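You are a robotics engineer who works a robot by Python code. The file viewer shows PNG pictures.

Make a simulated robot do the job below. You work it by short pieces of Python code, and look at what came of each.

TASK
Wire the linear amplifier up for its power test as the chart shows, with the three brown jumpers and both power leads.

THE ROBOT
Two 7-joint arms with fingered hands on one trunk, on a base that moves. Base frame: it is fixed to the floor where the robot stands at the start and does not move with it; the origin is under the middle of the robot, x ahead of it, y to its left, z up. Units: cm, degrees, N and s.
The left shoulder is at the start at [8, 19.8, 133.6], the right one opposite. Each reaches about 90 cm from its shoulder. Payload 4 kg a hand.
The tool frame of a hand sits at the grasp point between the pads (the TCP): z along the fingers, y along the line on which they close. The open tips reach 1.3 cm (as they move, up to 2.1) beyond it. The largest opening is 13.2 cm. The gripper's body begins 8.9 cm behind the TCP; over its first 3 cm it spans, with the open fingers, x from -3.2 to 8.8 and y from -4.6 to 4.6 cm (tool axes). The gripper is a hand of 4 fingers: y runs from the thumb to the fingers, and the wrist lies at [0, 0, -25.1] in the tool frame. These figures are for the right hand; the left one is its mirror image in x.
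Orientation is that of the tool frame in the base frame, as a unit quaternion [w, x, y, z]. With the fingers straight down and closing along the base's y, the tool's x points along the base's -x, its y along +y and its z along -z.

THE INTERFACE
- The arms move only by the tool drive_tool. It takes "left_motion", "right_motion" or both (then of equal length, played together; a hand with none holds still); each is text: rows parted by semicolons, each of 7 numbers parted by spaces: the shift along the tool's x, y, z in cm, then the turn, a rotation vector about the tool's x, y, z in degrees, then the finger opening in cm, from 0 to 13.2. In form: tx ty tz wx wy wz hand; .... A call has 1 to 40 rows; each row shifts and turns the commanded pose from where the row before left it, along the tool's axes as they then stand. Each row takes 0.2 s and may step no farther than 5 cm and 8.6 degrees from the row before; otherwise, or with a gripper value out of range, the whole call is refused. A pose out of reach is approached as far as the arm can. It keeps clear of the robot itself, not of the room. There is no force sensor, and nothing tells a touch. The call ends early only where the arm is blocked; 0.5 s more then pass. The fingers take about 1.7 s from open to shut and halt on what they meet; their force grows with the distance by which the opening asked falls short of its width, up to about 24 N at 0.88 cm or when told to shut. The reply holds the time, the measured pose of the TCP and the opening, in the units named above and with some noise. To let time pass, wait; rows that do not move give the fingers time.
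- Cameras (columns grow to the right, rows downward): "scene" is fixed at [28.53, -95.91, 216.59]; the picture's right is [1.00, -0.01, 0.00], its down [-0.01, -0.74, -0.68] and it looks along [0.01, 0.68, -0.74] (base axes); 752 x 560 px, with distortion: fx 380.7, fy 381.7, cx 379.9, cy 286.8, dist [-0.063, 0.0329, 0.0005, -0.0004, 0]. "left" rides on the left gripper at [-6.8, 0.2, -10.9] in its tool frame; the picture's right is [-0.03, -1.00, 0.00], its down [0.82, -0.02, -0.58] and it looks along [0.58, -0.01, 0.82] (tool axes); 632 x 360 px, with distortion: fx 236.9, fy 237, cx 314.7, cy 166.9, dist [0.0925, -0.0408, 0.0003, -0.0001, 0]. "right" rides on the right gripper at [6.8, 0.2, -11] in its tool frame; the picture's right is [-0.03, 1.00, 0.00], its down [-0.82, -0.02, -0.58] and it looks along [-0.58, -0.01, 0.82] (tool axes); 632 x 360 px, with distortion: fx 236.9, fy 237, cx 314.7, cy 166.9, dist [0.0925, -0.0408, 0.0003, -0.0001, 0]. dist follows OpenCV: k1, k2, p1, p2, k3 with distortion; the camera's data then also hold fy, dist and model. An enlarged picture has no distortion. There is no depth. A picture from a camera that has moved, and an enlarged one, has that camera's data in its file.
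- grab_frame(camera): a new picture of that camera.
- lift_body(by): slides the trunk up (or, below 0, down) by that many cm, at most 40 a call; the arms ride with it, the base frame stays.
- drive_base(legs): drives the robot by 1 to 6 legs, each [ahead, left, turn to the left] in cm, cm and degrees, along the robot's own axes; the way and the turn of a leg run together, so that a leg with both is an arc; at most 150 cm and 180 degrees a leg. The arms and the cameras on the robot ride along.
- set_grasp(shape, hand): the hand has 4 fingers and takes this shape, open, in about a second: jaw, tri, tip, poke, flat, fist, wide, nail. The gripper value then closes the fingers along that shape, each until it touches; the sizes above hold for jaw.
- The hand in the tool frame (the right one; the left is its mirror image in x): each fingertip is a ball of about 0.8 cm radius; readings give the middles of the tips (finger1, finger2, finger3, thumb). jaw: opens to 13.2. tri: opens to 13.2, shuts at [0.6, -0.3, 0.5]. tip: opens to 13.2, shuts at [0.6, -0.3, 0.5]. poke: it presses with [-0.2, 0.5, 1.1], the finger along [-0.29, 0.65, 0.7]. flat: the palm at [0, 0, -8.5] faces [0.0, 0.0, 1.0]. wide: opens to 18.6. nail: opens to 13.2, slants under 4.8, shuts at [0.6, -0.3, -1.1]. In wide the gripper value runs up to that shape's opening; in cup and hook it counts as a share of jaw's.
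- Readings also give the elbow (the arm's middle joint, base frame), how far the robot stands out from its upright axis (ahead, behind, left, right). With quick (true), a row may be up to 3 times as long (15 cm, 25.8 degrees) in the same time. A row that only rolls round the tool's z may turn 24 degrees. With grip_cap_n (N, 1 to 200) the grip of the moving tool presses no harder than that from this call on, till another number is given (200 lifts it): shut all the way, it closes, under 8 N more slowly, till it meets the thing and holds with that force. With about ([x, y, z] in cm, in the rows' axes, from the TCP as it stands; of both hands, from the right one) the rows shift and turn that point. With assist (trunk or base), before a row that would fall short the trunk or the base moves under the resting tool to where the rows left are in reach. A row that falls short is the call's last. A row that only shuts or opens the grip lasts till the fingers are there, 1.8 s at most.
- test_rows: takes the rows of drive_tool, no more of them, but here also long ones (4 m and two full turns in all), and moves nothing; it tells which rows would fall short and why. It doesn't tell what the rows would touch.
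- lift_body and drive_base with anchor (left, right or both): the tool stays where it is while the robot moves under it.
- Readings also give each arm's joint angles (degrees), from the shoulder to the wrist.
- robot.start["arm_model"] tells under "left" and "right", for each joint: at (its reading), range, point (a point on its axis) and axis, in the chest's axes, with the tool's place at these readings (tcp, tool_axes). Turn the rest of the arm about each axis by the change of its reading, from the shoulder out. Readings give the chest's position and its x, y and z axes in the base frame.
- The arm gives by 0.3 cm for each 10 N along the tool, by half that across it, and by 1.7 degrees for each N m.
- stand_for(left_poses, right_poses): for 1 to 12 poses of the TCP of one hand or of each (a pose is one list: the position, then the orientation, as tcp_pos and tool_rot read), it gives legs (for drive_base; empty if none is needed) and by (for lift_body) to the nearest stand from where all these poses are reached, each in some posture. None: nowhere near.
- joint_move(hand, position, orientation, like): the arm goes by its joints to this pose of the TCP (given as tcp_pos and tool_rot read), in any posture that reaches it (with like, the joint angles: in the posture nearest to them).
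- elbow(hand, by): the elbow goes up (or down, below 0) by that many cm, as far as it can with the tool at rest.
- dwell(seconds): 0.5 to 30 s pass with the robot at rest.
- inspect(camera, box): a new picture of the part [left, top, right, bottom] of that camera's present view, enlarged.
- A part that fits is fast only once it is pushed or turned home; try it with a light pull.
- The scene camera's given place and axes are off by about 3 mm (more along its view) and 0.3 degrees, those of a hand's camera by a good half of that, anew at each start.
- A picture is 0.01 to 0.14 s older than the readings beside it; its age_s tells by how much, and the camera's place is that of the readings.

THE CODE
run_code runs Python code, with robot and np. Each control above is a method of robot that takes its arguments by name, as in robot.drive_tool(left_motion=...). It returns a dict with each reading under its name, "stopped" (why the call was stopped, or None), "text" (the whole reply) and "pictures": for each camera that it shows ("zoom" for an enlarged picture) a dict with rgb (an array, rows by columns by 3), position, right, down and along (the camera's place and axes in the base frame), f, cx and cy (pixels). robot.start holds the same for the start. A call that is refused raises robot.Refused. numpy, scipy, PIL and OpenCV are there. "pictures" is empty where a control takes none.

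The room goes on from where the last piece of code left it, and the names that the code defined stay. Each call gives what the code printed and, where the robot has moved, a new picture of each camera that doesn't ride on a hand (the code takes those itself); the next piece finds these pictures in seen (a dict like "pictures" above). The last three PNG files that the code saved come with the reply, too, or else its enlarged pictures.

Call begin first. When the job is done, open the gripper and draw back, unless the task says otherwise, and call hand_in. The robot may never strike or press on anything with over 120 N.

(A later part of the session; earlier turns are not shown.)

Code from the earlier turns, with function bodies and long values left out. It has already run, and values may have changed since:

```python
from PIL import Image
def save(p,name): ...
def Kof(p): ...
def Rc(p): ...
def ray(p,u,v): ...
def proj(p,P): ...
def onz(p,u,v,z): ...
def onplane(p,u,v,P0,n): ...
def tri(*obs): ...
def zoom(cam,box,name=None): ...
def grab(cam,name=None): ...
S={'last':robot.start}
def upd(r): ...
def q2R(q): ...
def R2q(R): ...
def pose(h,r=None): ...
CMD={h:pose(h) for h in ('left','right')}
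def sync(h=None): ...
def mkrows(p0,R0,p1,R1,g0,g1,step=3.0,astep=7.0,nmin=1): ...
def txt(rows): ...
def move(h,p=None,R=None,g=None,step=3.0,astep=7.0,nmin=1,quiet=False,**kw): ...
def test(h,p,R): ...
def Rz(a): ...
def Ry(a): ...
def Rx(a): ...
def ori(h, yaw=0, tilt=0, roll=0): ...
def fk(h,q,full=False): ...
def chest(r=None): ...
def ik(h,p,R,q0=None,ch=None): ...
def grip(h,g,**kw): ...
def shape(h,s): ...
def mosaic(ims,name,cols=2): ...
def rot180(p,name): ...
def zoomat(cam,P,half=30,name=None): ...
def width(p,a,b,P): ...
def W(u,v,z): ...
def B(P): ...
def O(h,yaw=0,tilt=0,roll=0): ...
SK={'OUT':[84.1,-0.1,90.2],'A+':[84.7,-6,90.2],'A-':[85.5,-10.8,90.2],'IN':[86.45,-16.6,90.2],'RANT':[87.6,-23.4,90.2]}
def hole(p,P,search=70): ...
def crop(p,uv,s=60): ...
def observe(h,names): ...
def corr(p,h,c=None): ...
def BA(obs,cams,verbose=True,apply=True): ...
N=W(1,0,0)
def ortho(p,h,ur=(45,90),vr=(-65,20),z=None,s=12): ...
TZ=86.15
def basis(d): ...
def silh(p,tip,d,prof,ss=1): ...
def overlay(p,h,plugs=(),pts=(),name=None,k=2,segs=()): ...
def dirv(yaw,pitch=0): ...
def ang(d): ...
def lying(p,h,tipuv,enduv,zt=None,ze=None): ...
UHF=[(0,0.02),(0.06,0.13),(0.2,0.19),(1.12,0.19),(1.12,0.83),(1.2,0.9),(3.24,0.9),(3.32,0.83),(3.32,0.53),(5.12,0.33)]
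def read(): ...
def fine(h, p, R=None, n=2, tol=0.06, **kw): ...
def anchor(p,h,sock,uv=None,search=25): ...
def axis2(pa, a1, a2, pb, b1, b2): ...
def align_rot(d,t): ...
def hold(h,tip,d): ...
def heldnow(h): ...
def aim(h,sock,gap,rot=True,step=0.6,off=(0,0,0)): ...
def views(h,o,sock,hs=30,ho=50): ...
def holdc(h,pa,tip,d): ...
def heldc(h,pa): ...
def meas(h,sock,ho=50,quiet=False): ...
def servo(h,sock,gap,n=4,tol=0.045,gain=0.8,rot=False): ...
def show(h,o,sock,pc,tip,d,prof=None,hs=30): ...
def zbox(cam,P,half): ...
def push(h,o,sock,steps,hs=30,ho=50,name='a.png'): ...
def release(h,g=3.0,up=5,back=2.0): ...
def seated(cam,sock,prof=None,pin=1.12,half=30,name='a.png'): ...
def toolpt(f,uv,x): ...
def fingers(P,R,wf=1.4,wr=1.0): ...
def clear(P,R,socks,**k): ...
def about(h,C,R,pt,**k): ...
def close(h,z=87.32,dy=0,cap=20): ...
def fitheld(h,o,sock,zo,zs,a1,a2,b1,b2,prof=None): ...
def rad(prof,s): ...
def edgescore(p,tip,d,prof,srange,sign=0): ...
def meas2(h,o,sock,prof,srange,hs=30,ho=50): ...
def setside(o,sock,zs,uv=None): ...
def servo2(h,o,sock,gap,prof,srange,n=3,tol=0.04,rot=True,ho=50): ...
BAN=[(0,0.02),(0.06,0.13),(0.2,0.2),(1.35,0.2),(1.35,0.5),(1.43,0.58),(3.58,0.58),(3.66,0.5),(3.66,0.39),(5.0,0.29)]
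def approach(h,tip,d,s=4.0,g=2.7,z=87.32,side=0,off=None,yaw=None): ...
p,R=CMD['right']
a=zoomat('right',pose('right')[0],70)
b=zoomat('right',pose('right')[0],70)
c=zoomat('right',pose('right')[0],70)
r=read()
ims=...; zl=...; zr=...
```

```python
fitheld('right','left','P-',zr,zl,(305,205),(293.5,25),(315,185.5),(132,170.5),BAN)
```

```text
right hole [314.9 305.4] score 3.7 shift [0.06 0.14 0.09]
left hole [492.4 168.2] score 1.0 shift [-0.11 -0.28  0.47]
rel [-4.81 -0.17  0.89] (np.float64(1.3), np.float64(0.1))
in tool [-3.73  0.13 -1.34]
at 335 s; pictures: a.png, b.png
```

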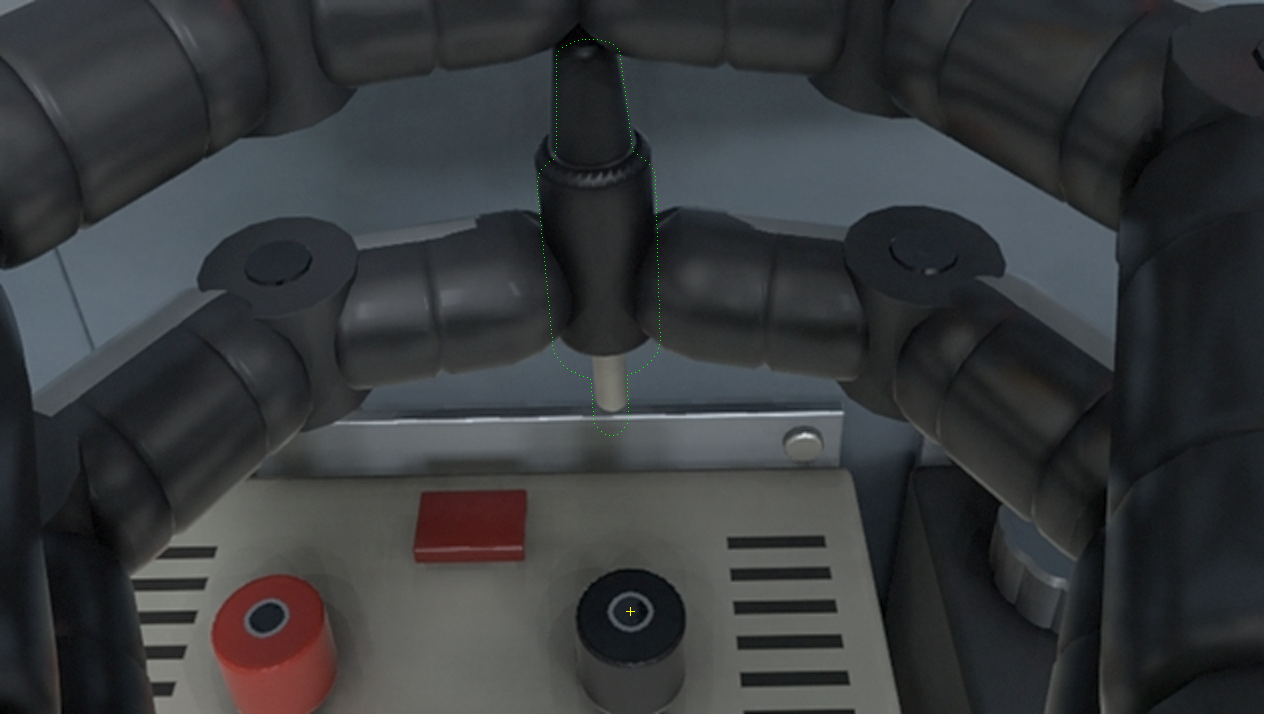

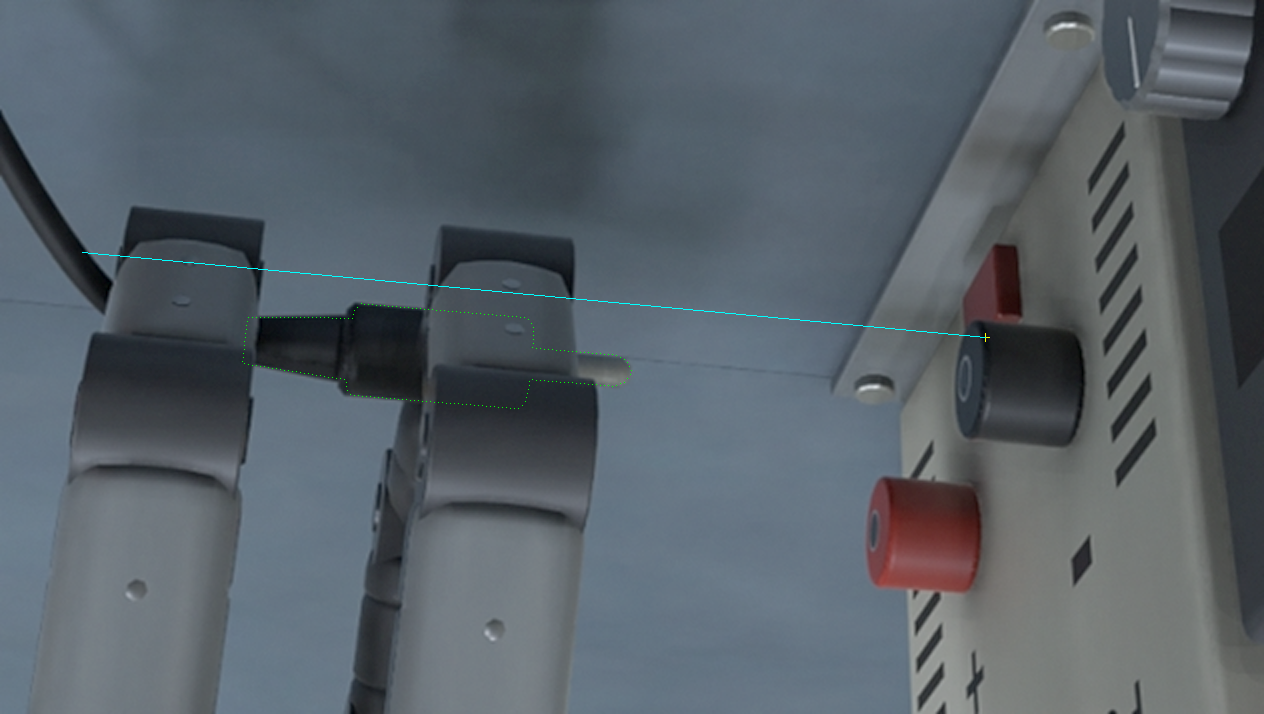

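```python
def fitheld(h,o,sock,zo,zs,a1,a2,b1,b2,prof=None,huv=None):
    a=anchor(zo,h,sock);b=anchor(zs,o,sock,huv)
    S['shift']=b['position']-corr(zs,o)['position']
    tip,d=axis2(a,a1,a2,b,b1,b2);holdc(h,a,tip,d)
    print('rel',B(tip-SK[sock]),ang(d));pm,Rm=pose(h);print('in tool',Rm.T@(tip-pm))
    overlay(a,'none',[(tip,d,prof or UHF)],[SK[sock]],'a.png');overlay(b,'none',[(tip,d,prof or UHF)],[SK[sock]],'b.png',segs=[(SK[sock],SK[sock]-12*N)])
fitheld('right','left','P-',zr,zl,(305,205),(293.5,25),(315,185.5),(132,170.5),BAN,huv=(481.8,190.8))
```

```text
right hole [314.9 305.4] score 3.7 shift [0.06 0.14 0.09]
left hole [481.8 190.8] score 99 shift [ 0.12  0.06 -0.05]
rel [-4.52 -0.19  0.19] (np.float64(1.3), np.float64(0.1))
in tool [-4.02  0.11 -0.64]
at 335 s; pictures: a.png, b.png
```

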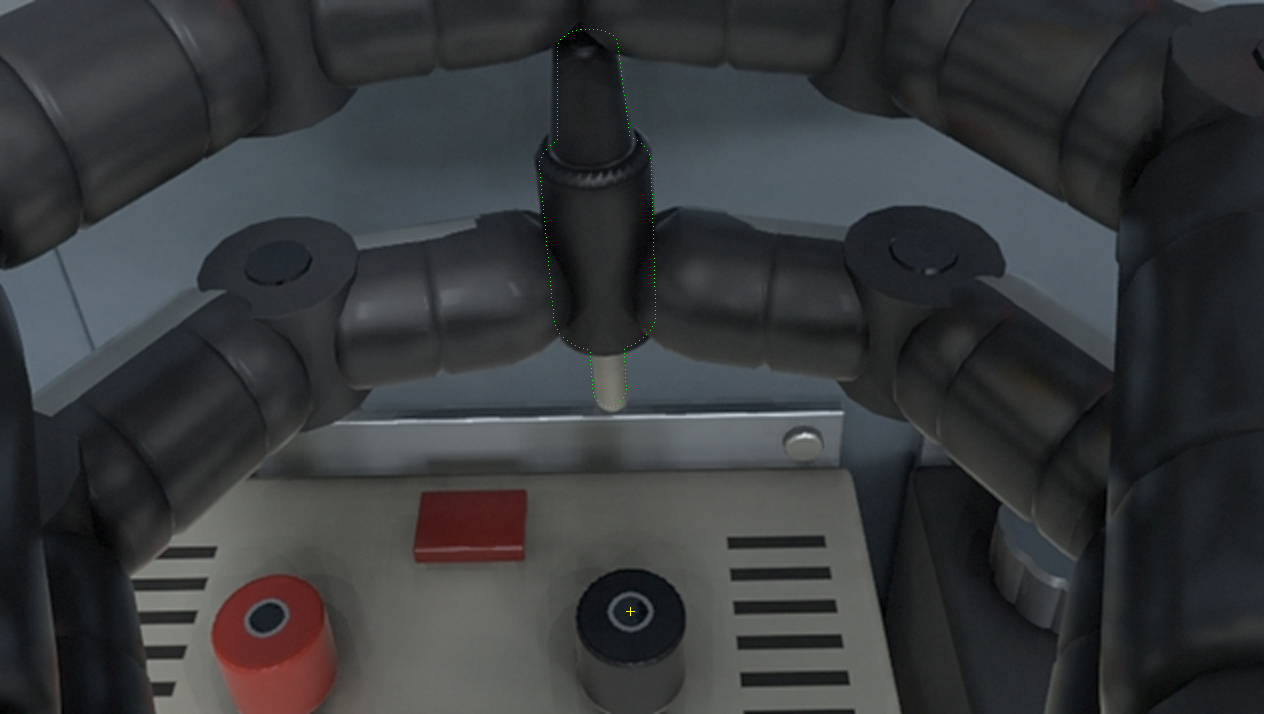

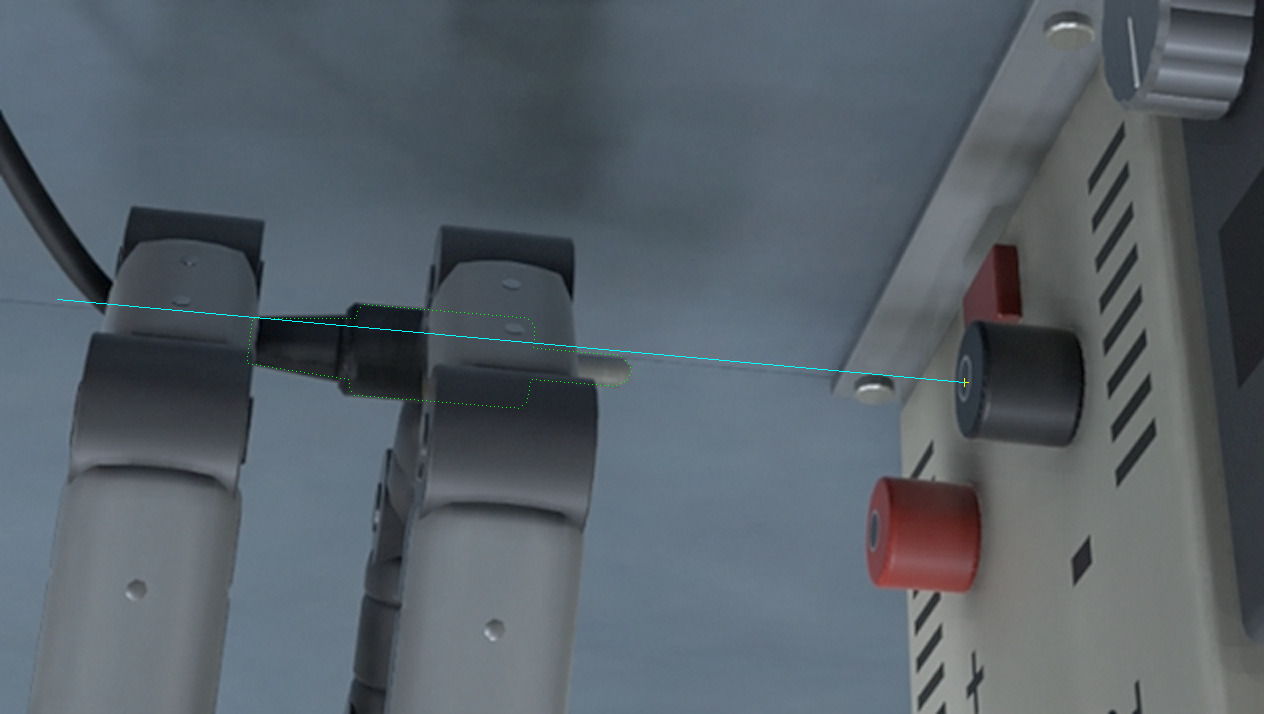

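```python
servo2('right','left','P-',0.4,BAN,(2.9,3.5),n=2)
```

```text
rel [-4.63 -0.33  0.13] (np.float64(1.3), np.float64(0.1)) along -0.06 edge 13.5
rel [-0.23  0.2   0.16] (np.float64(0.1), np.float64(-0.1)) along -0.12 edge 13.4
rel [-0.32  0.06 -0.08] (np.float64(0.1), np.float64(-0.2)) along -0.14 edge 13.3
at 339 s; pictures: scene, a.png, b.png
```

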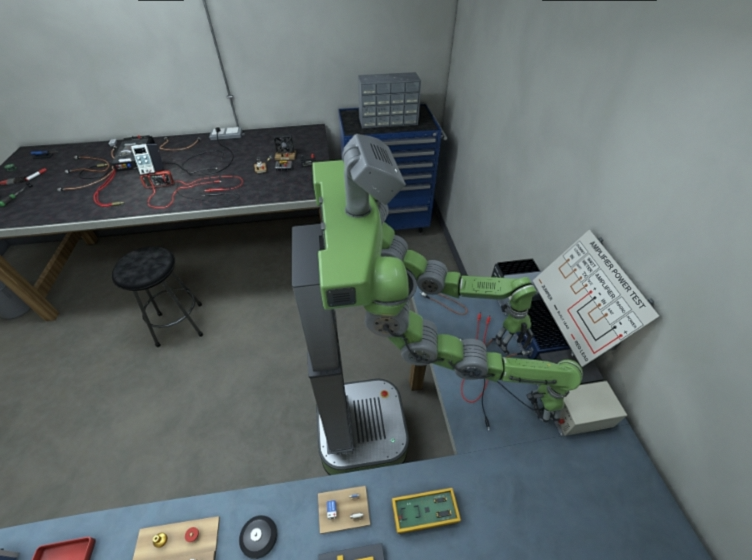

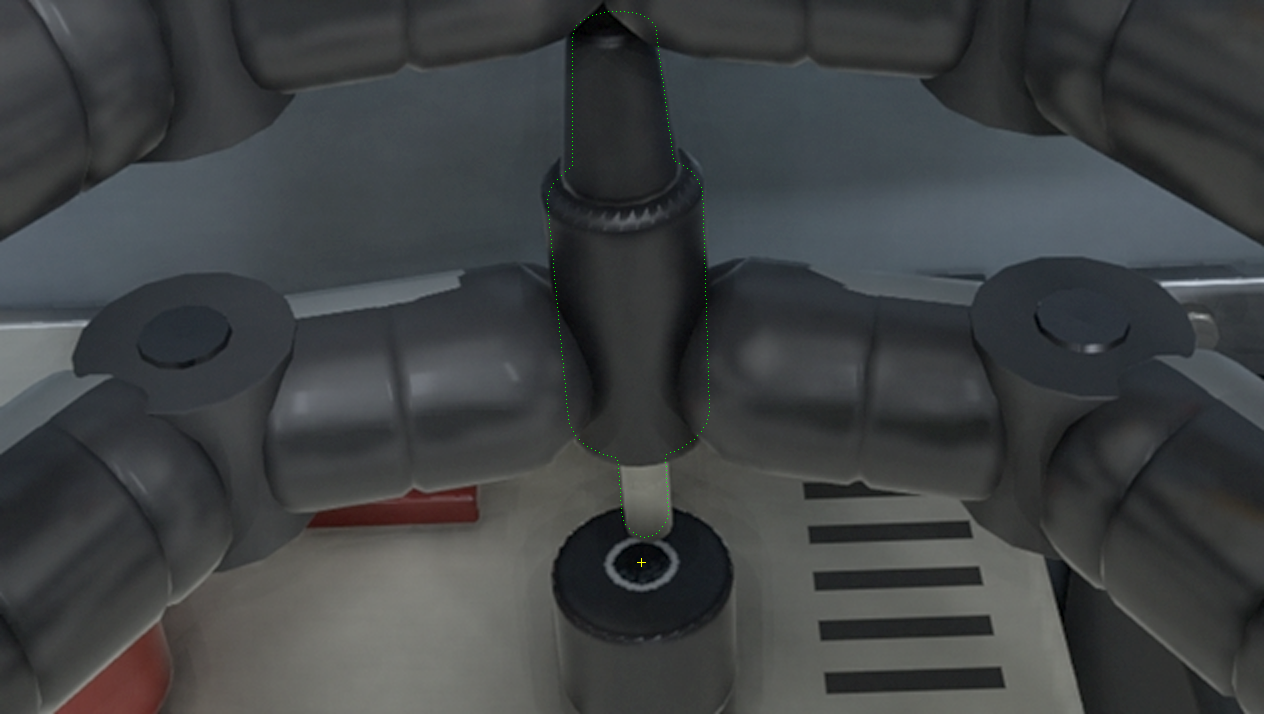

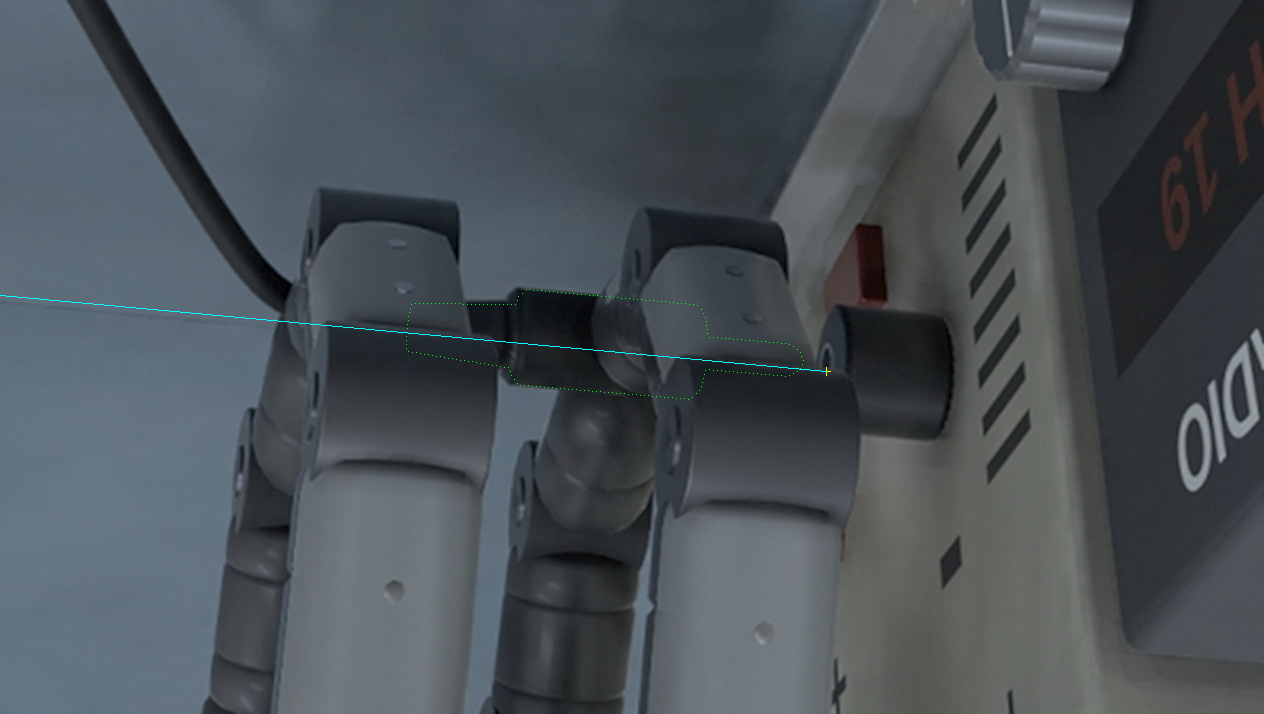

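```python
move('right',CMD['right'][0]+W(0.05,-0.06,0.06),quiet=True)
push('right','left','P-',[0.45,0.4,0.4])
```

```text
0.45 cmd-meas [ 0.22  0.13 -0.32] tcp [-3.95  0.03 -0.7 ] [[1.8, 0.61, -1.11], [-1.77, 1.12, -1.12], [-1.83, -1.06, -1.1], [1.94, -0.81, -1.02]]
0.4 cmd-meas [ 0.33  0.07 -0.42] tcp [-3.67  0.09 -0.6 ] [[1.8, 0.61, -1.11], [-1.77, 1.12, -1.12], [-1.83, -1.06, -1.1], [1.94, -0.81, -1.02]]
0.4 cmd-meas [ 0.4   0.08 -0.2 ] tcp [-3.34  0.08 -0.82] [[1.8, 0.61, -1.11], [-1.77, 1.12, -1.12], [-1.83, -1.06, -1.1], [1.94, -0.81, -1.02]]
at 343 s; pictures: scene, a.png
```

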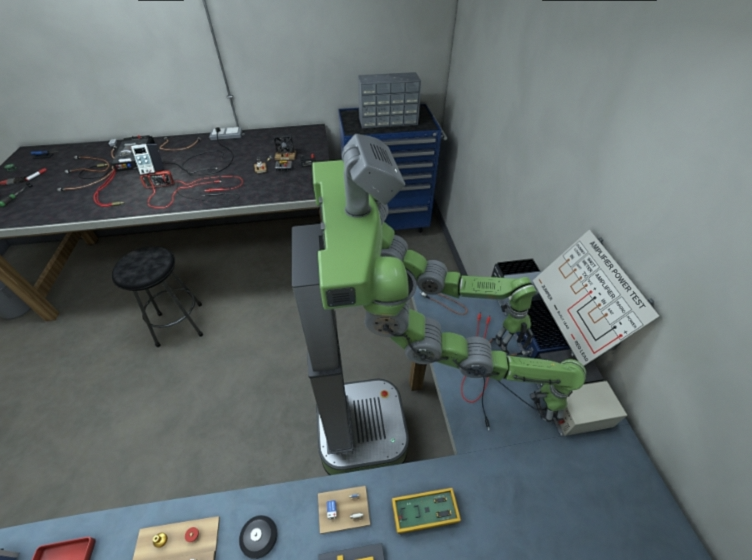

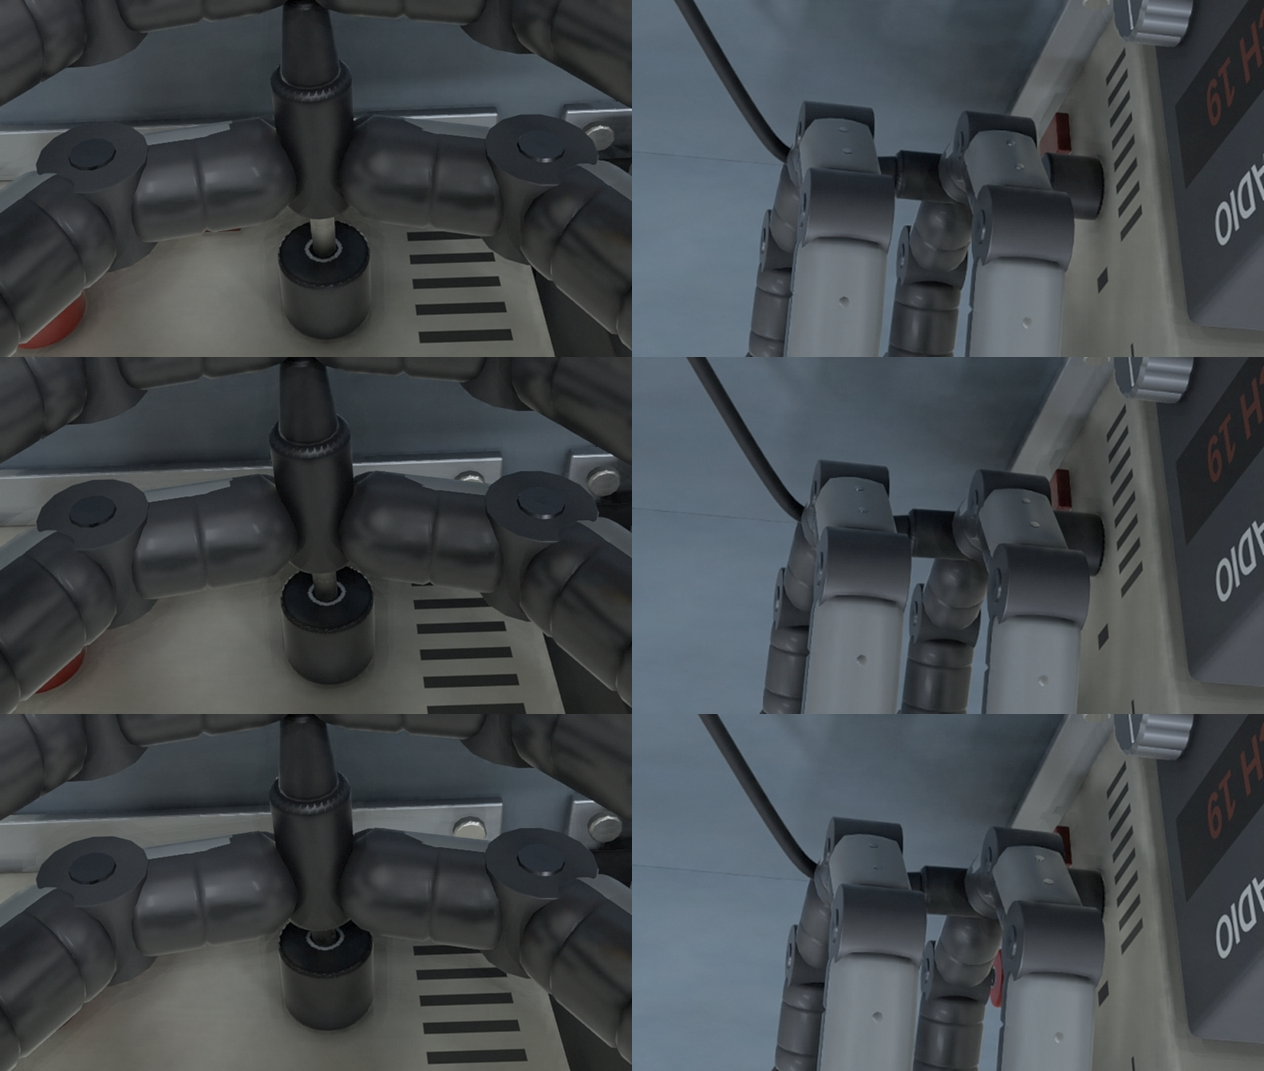

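```python
push('right','left','P-',[0.4,0.35,0.3])
```

```text
0.4 cmd-meas [ 0.49  0.01 -0.28] tcp [-3.03  0.15 -0.74] [[1.8, 0.61, -1.11], [-1.77, 1.12, -1.12], [-1.83, -1.06, -1.1], [1.94, -0.81, -1.02]]
0.35 cmd-meas [ 0.51  0.1  -0.26] tcp [-2.7   0.06 -0.76] [[1.8, 0.61, -1.11], [-1.79, 1.03, -1.17], [-1.83, -1.06, -1.1], [1.94, -0.81, -1.02]]
0.3 cmd-meas [ 0.62 -0.   -0.32] tcp [-2.51  0.16 -0.7 ] [[1.8, 0.61, -1.11], [-1.79, 1.03, -1.17], [-1.76, -1.1, -1.21], [1.94, -0.81, -1.02]]
at 348 s; pictures: scene, a.png
```

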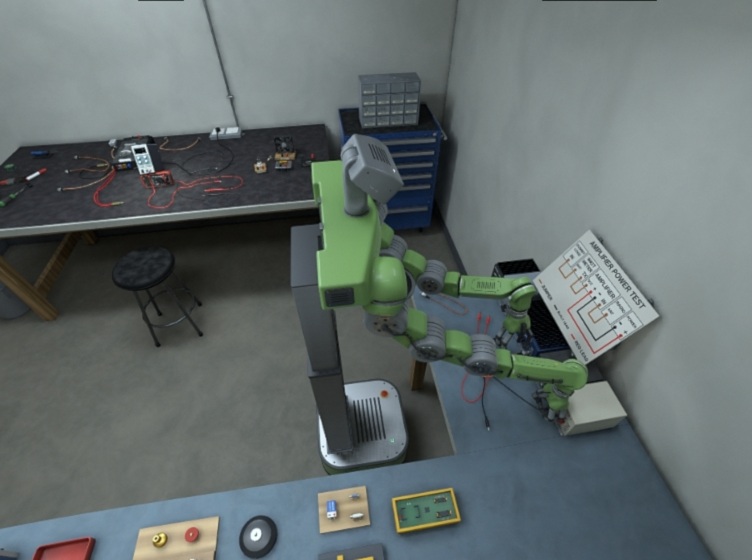

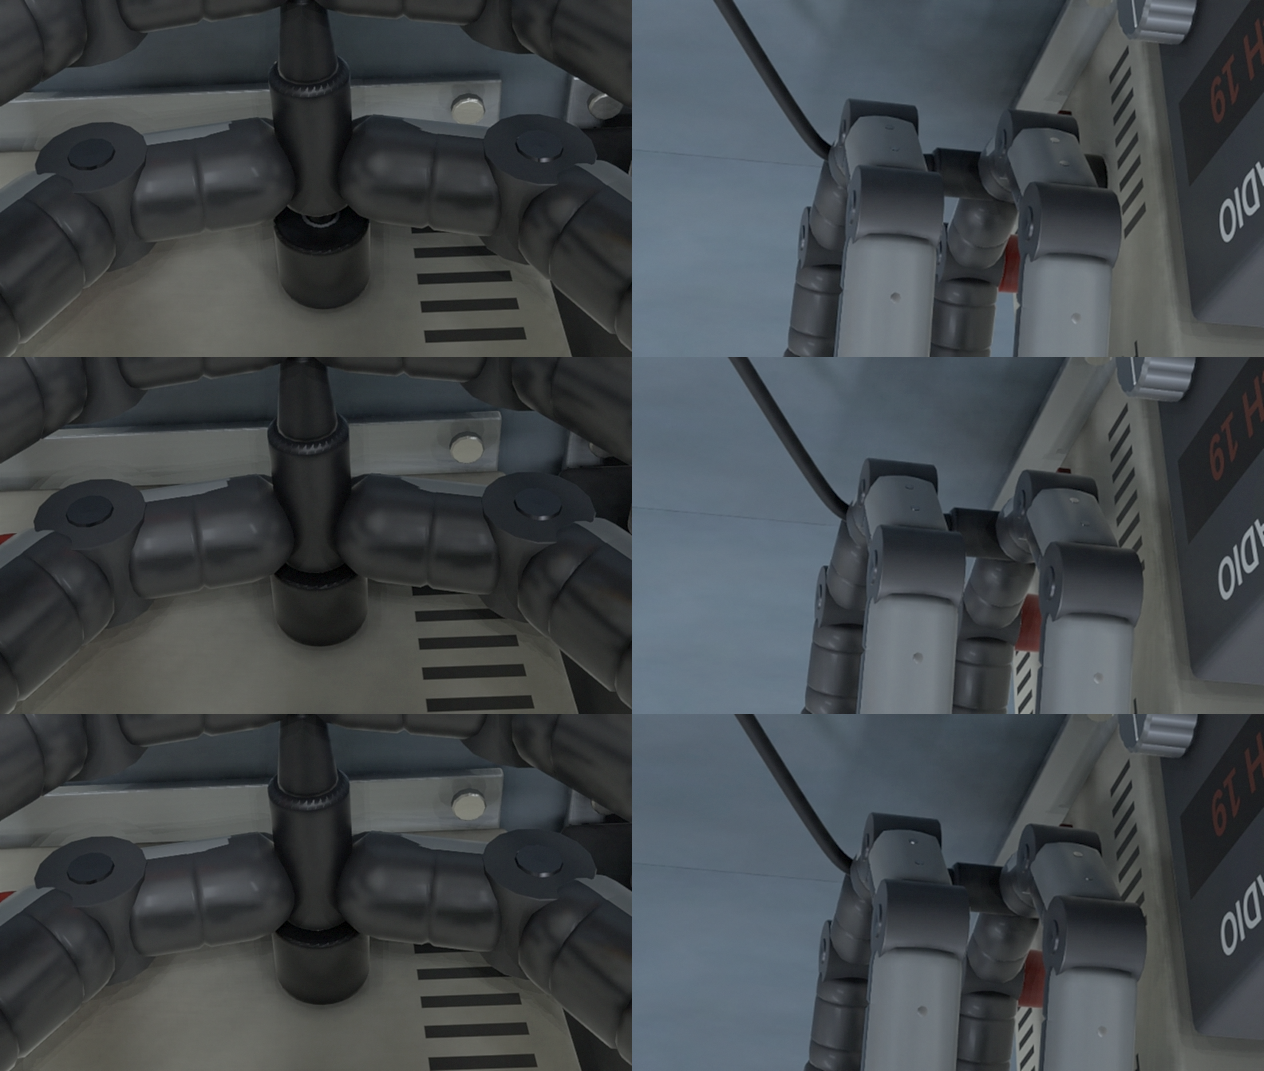

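```python
push('right','left','P-',[0.15,-0.7],name='c.png')
move('right',CMD['right'][0]+0.3*N,step=0.15,quiet=True)
def release(h,g=3.0,up=5,back=2.0,g1=1.2):
    grip(h,g1,grip_cap_n=20);grip(h,g)
    p,R=CMD[h]
    move(h,p-0.8*N+[0,0,0.3],step=0.5,quiet=True)
    move(h,p-back*N+[0,0,up],step=1.0,quiet=True);read()
release('right',g=2.2,up=6)
seated('left','P-',BAN,1.35,name='a.png');grab('right','b.png');
```

```text
0.15 cmd-meas [ 0.74  0.01 -0.32] tcp [-2.48  0.15 -0.7 ] [[1.83, 0.57, -0.92], [-1.79, 1.03, -1.17], [-1.76, -1.1, -1.21], [1.94, -0.81, -1.02]]
-0.7 cmd-meas [ 0.31  0.15 -0.28] tcp [-2.74  0.   -0.74] [[1.83, 0.57, -0.92], [-1.78, 1.16, -1.24], [-1.76, -1.1, -1.21], [1.94, -0.81, -1.02]]
right width 1.2 tips [[1.83, 1.45, -1.11], [-1.83, 1.41, -1.11], [-1.86, -1.4, -1.11], [1.95, -1.4, -1.04]]
right width 2.14 tips [[1.84, 1.96, -1.1], [-1.82, 1.91, -0.98], [-1.82, -1.9, -1.07], [1.96, -1.91, -1.17]]
at 356 s; pictures: scene, c.png, a.png, b.png
```

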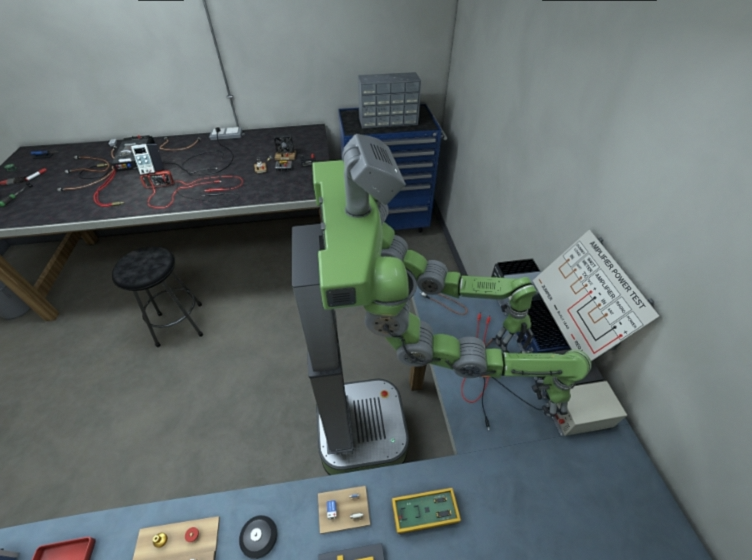

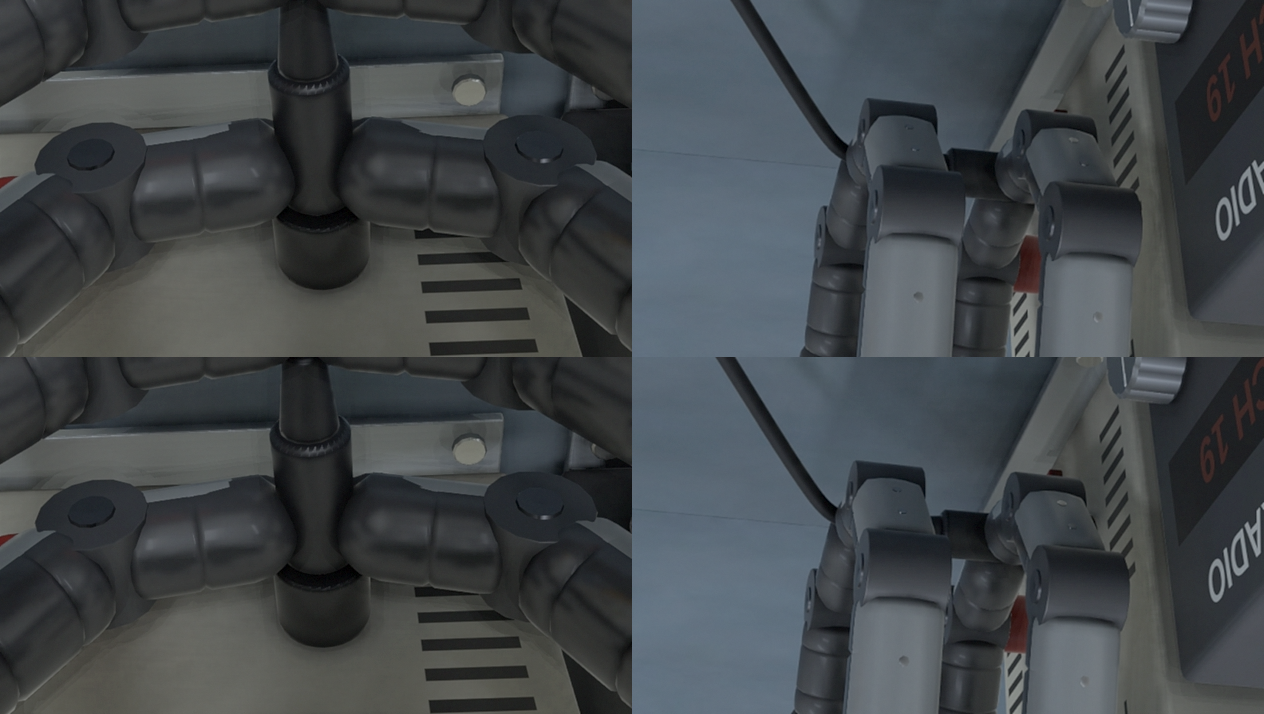

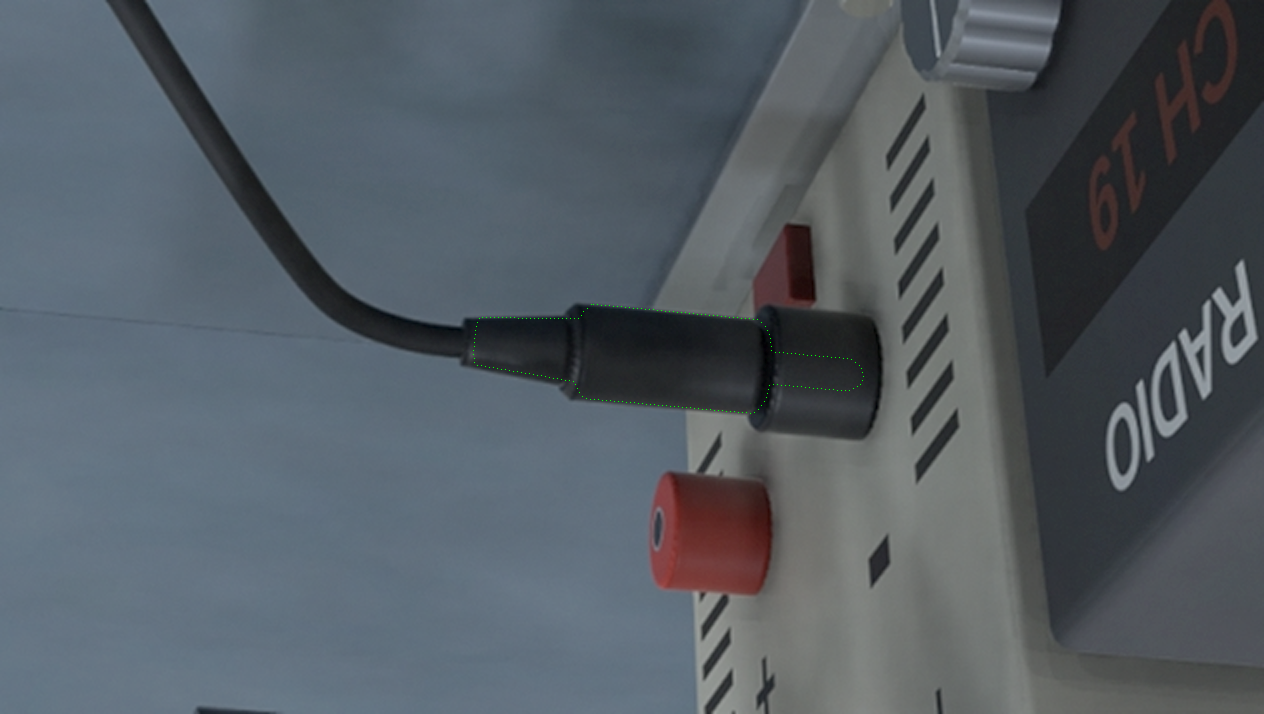

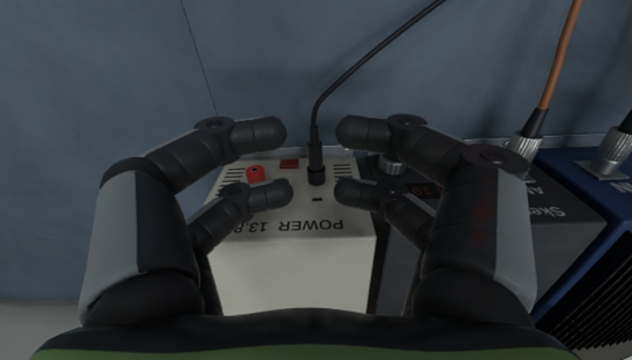

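```python
move('left',W(70,-6,104),O('left',-70,5))
move('left',W(62,22,106),O('left',-30,0))
move('right',W(72,-48,101),O('right',0,0))
shape('right','jaw')
move('right',W(62,-38,104),O('right',0,0));read()
fr=grab('right');Image.fromarray(ortho(fr,'right',ur=(50,88),vr=(-62,-2),s=20)).save('a.png')
move('right',W(72,-14,99),O('right',30,0));grip('right',4)
move('right',W(76,-9.5,93.5),O('right',58,0));read()
z1=zoomat('right',W(76,-8,86.7),60,'b.png')
```

```text
left at [ 70.28   4.25 104.12] err [0.14 0.2  0.12] rot err [-0.46 -0.21 -0.17] w 5.97 t 359.0
left at [ 58.27  30.59 105.86] err [ 0.04 -0.03 -0.14] rot err [-0.63 -0.23 -0.35] w 5.97 t 361.4
right at [ 77.92 -37.34 101.36] err [-0.19 -0.1   0.36] rot err [-0.11 -0.12 -0.18] w 2.14 t 363.3
right at [ 66.54 -28.9  104.16] err [-0.25 -0.13  0.16] rot err [-0.11 -0.12 -0.18] w 13.18 t 365.7
right at [73.16 -3.48 99.33] err [-0.1   0.11  0.33] rot err [-0.18 -0.18 -0.5 ] w 13.19 t 369.1
right width 3.98 tips [[1.87, 2.77, 0.46], [-1.77, 2.71, 0.51], [-1.76, -2.82, 0.47], [1.84, -2.75, 0.48]]
right at [76.59  1.57 93.71] err [0.01 0.13 0.21] rot err [ 0.    0.   -0.28] w 4.01 t 373.1
at 374 s; pictures: scene, a.png, b.png
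```

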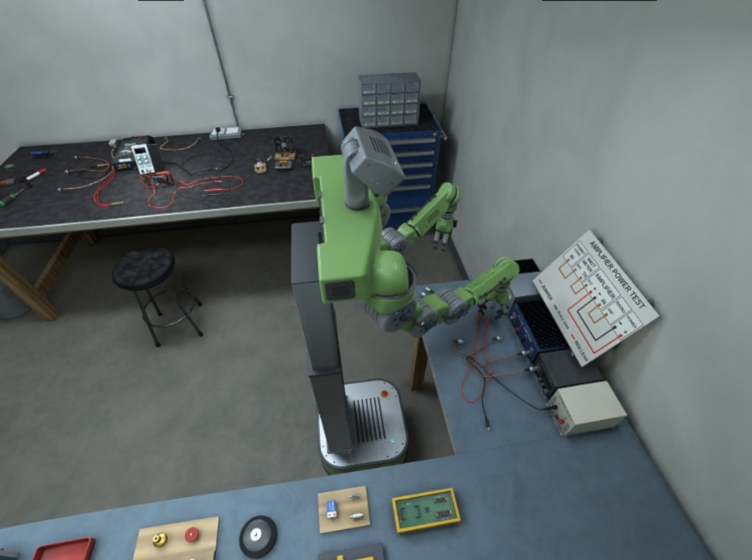

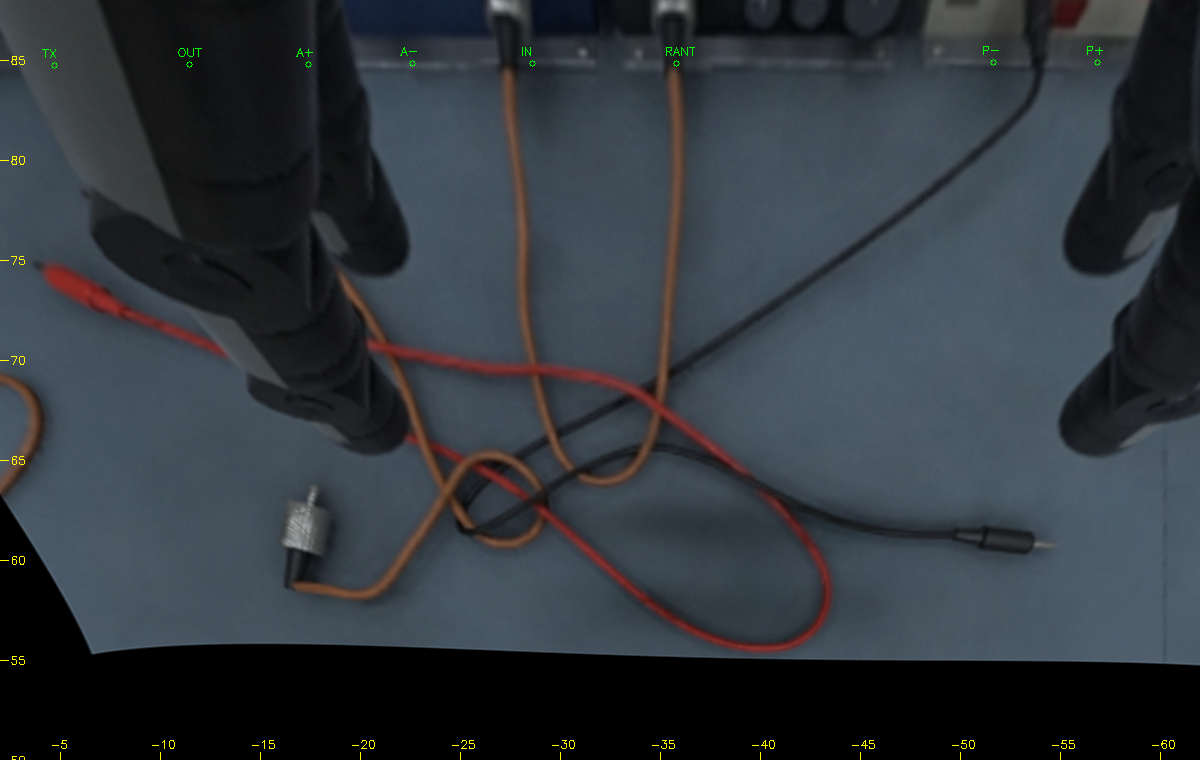

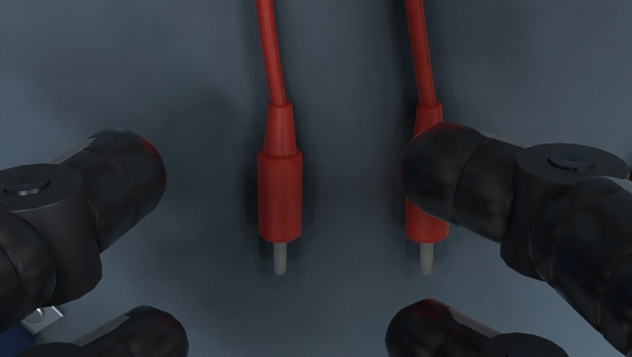

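```python
tr,dr=lying(z1,'right',(279.5,274),(279.5,104),TZ+0.56)
tr2,dr2=lying(z1,'right',(427,274),(429,104),TZ+0.56)
approach('right',tr,dr,s=4.3,g=2.0,z=87.1)
grip('right',0,grip_cap_n=6);read()
a=zoomat('right',pose('right')[0],60)
move('right',CMD['right'][0]+[0,0,0.6],step=0.2);read();print(S['last']['right_fingertips'])
move('right',W(76.4,-13.0,87.7),O('right',15,0),step=0.6,astep=5);read();print(S['last']['right_fingertips'])
b=zoomat('right',pose('right')[0],60)
mosaic([(255*(i['rgb']/255.)**0.7).astype(np.uint8) for i in (a,b)],'a.png');grab('right','b.png');
```

```text
tip [78.47 -6.21 86.71] len 5.03 yaw,pitch (np.float64(55.9), np.float64(0.0))
tip [74.88 -3.82 86.71] len 5.06 yaw,pitch (np.float64(62.1), np.float64(0.0))
right width 1.96 tips [[1.82, 1.68, 0.49], [-1.82, 1.67, 0.51], [-1.79, -1.67, 0.53], [1.86, -1.72, 0.49]]
right at [76.85  1.1  87.47] err [-0.05 -0.05  0.37] rot err [-0.1  -0.06 -0.09] w 2.0 t 377.8
[[1.8, 1.78, 0.58], [-1.82, 1.67, 0.51], [-1.82, -1.76, 0.48], [1.93, -1.8, 0.52]]
right width 0.66 tips [[1.75, 1.27, 0.57], [-1.82, 1.33, 0.56], [-1.84, -1.29, 0.5], [1.83, -0.96, 0.47]]
right at [76.93  1.01 87.95] err [ 0.03 -0.14  0.25] rot err [-0.1  -0.06 -0.09] w 0.0 t 381.4
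[[1.86, 0.96, 0.6], [-1.81, 1.09, 0.33], [-1.83, -0.9, 0.44], [1.91, -0.47, 0.66]]
right at [77.3  -2.03 87.94] err [-0.17 -0.06  0.24] rot err [-0.04 -0.36 -0.24] w 0.0 t 384.1
[[1.86, 0.96, 0.6], [-1.81, 1.09, 0.33], [-1.83, -0.9, 0.44], [1.91, -0.47, 0.66]]
at 385 s; pictures: scene, a.png, b.png
```

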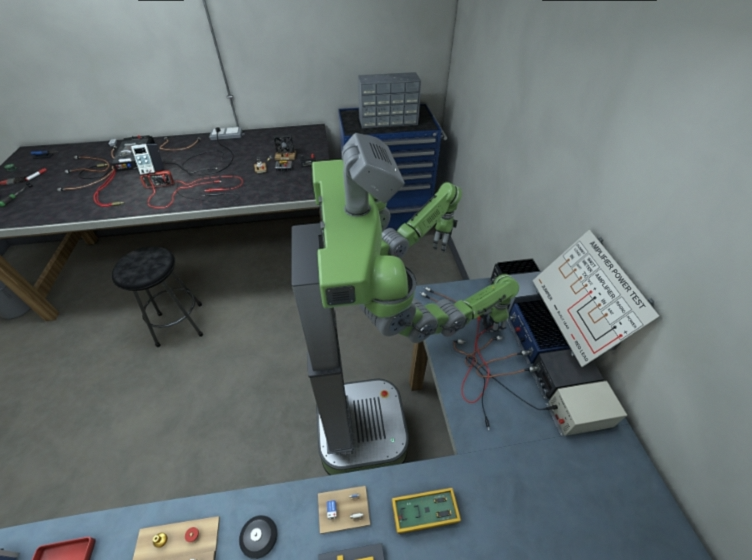

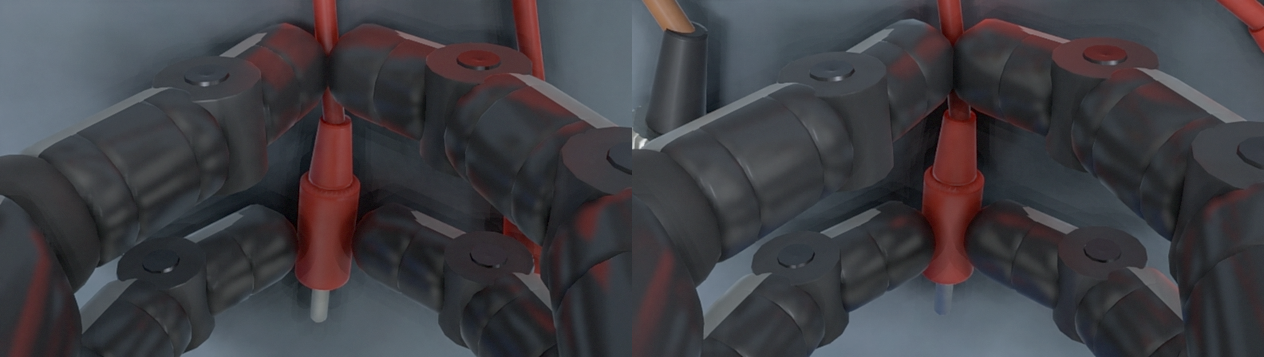

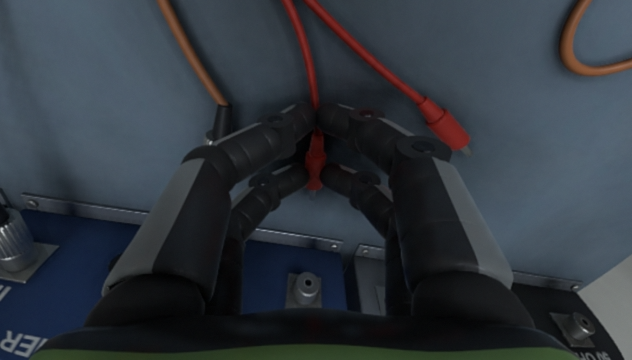

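```python
move('right',W(74.5,-14,94),O('right',10,0),step=0.8);print(S['last']['right_fingertips'])
ims=[grab('right')['rgb']]
for v,yaw in ((-28,-10),(-42,-20),(-56,-15)):
    move('right',W(72,v,95.5 if v>-50 else 94),O('right',yaw,0),step=1.2);print(S['last']['right_fingertips'])
    ims.append(grab('right')['rgb'])
mosaic(ims,'a.png')
```

```text
right at [75.54 -3.47 94.28] err [-0.2  -0.24  0.28] rot err [-0.08 -0.24 -0.14] w 0.0 t 386.9
[[1.86, 0.96, 0.6], [-1.81, 1.09, 0.33], [-1.83, -0.9, 0.44], [1.91, -0.47, 0.66]]
right at [ 74.92 -17.62  95.68] err [-0.34 -0.18  0.18] rot err [-0.01 -0.46 -0.26] w 0.0 t 389.7
[[1.86, 0.96, 0.6], [-1.81, 1.09, 0.33], [-1.83, -0.9, 0.44], [1.91, -0.47, 0.66]]
right at [ 76.82 -31.52  95.74] err [-0.43 -0.22  0.24] rot err [ 0.19 -0.37 -0.25] w 0.0 t 392.6
[[1.86, 0.96, 0.6], [-1.81, 1.09, 0.33], [-1.83, -0.9, 0.44], [1.91, -0.47, 0.66]]
right at [ 78.87 -45.3   94.39] err [-0.38 -0.14  0.39] rot err [-0.12 -0.11  0.03] w 0.0 t 396.0
[[1.86, 0.96, 0.6], [-1.83, 0.68, 0.28], [-1.79, -0.66, 0.31], [1.91, -0.47, 0.66]]
at 396 s; pictures: scene, a.png
```

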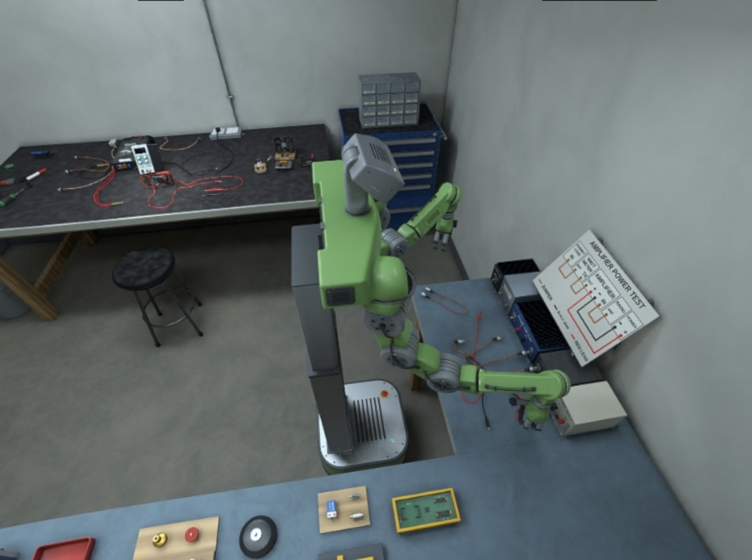

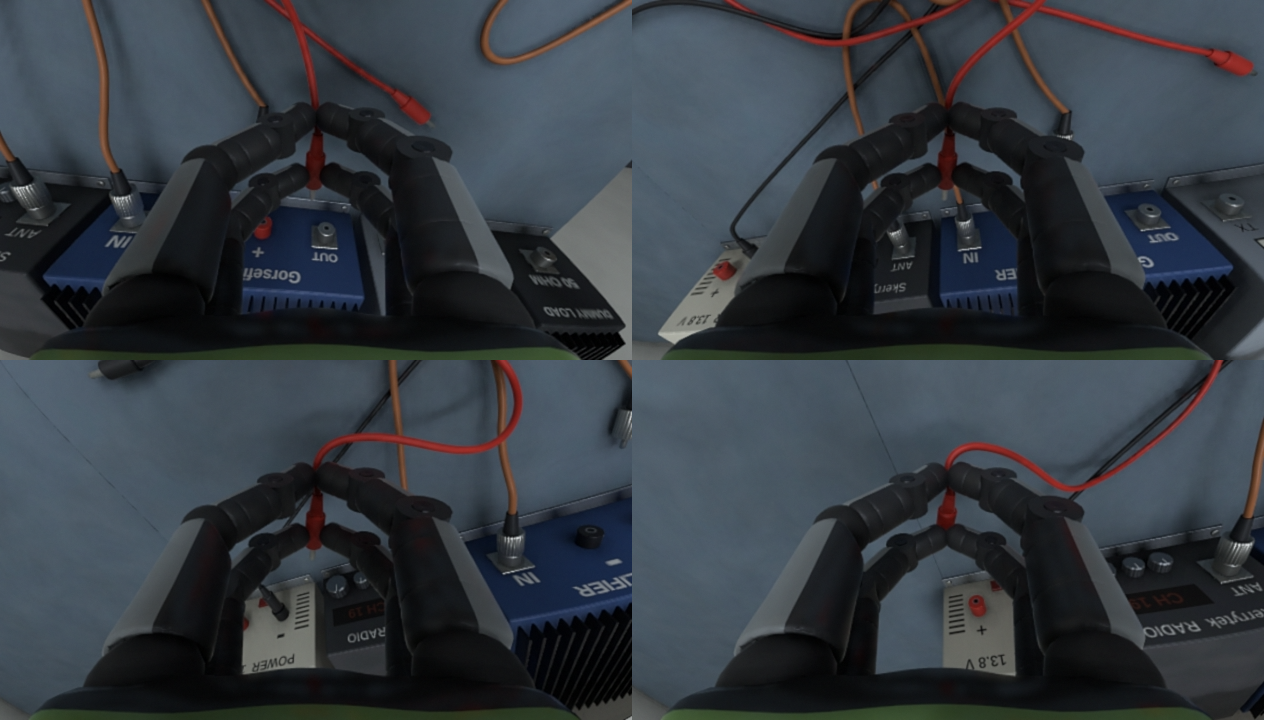

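```python
move('right',W(72.5,-57.5,90),O('right',-20,0),step=0.7)
move('right',W(71.8,-57.3,88.3),step=0.4)
grip('right',2.2,grip_cap_n=20)
move('right',W(71.8,-57.3,94),step=1)
shape('right','nail');grip('right',4);read()
z1=zoomat('right',W(73,-57.5,86.7),60,'a.png');grab('right','b.png');
```

```text
right at [ 79.82 -46.75  90.33] err [-0.14 -0.18  0.33] rot err [-0.01 -0.11  0.21] w 0.0 t 397.9
right at [ 78.81 -46.6   88.57] err [-0.43 -0.13  0.27] rot err [-0.02 -0.23  0.32] w 0.0 t 399.4
right width 2.31 tips [[1.73, 1.92, 0.46], [-1.79, 1.89, 0.45], [-1.82, -1.86, 0.52], [1.8, -1.96, 0.49]]
right at [ 78.87 -46.65  94.18] err [-0.37 -0.18  0.18] rot err [-0.02 -0.23  0.32] w 2.34 t 402.1
right width 3.81 tips [[1.81, 2.55, -1.19], [-1.79, 2.54, -1.18], [-1.85, -2.58, -1.13], [1.74, -2.76, -1.02]]
at 406 s; pictures: scene, a.png, b.png
```

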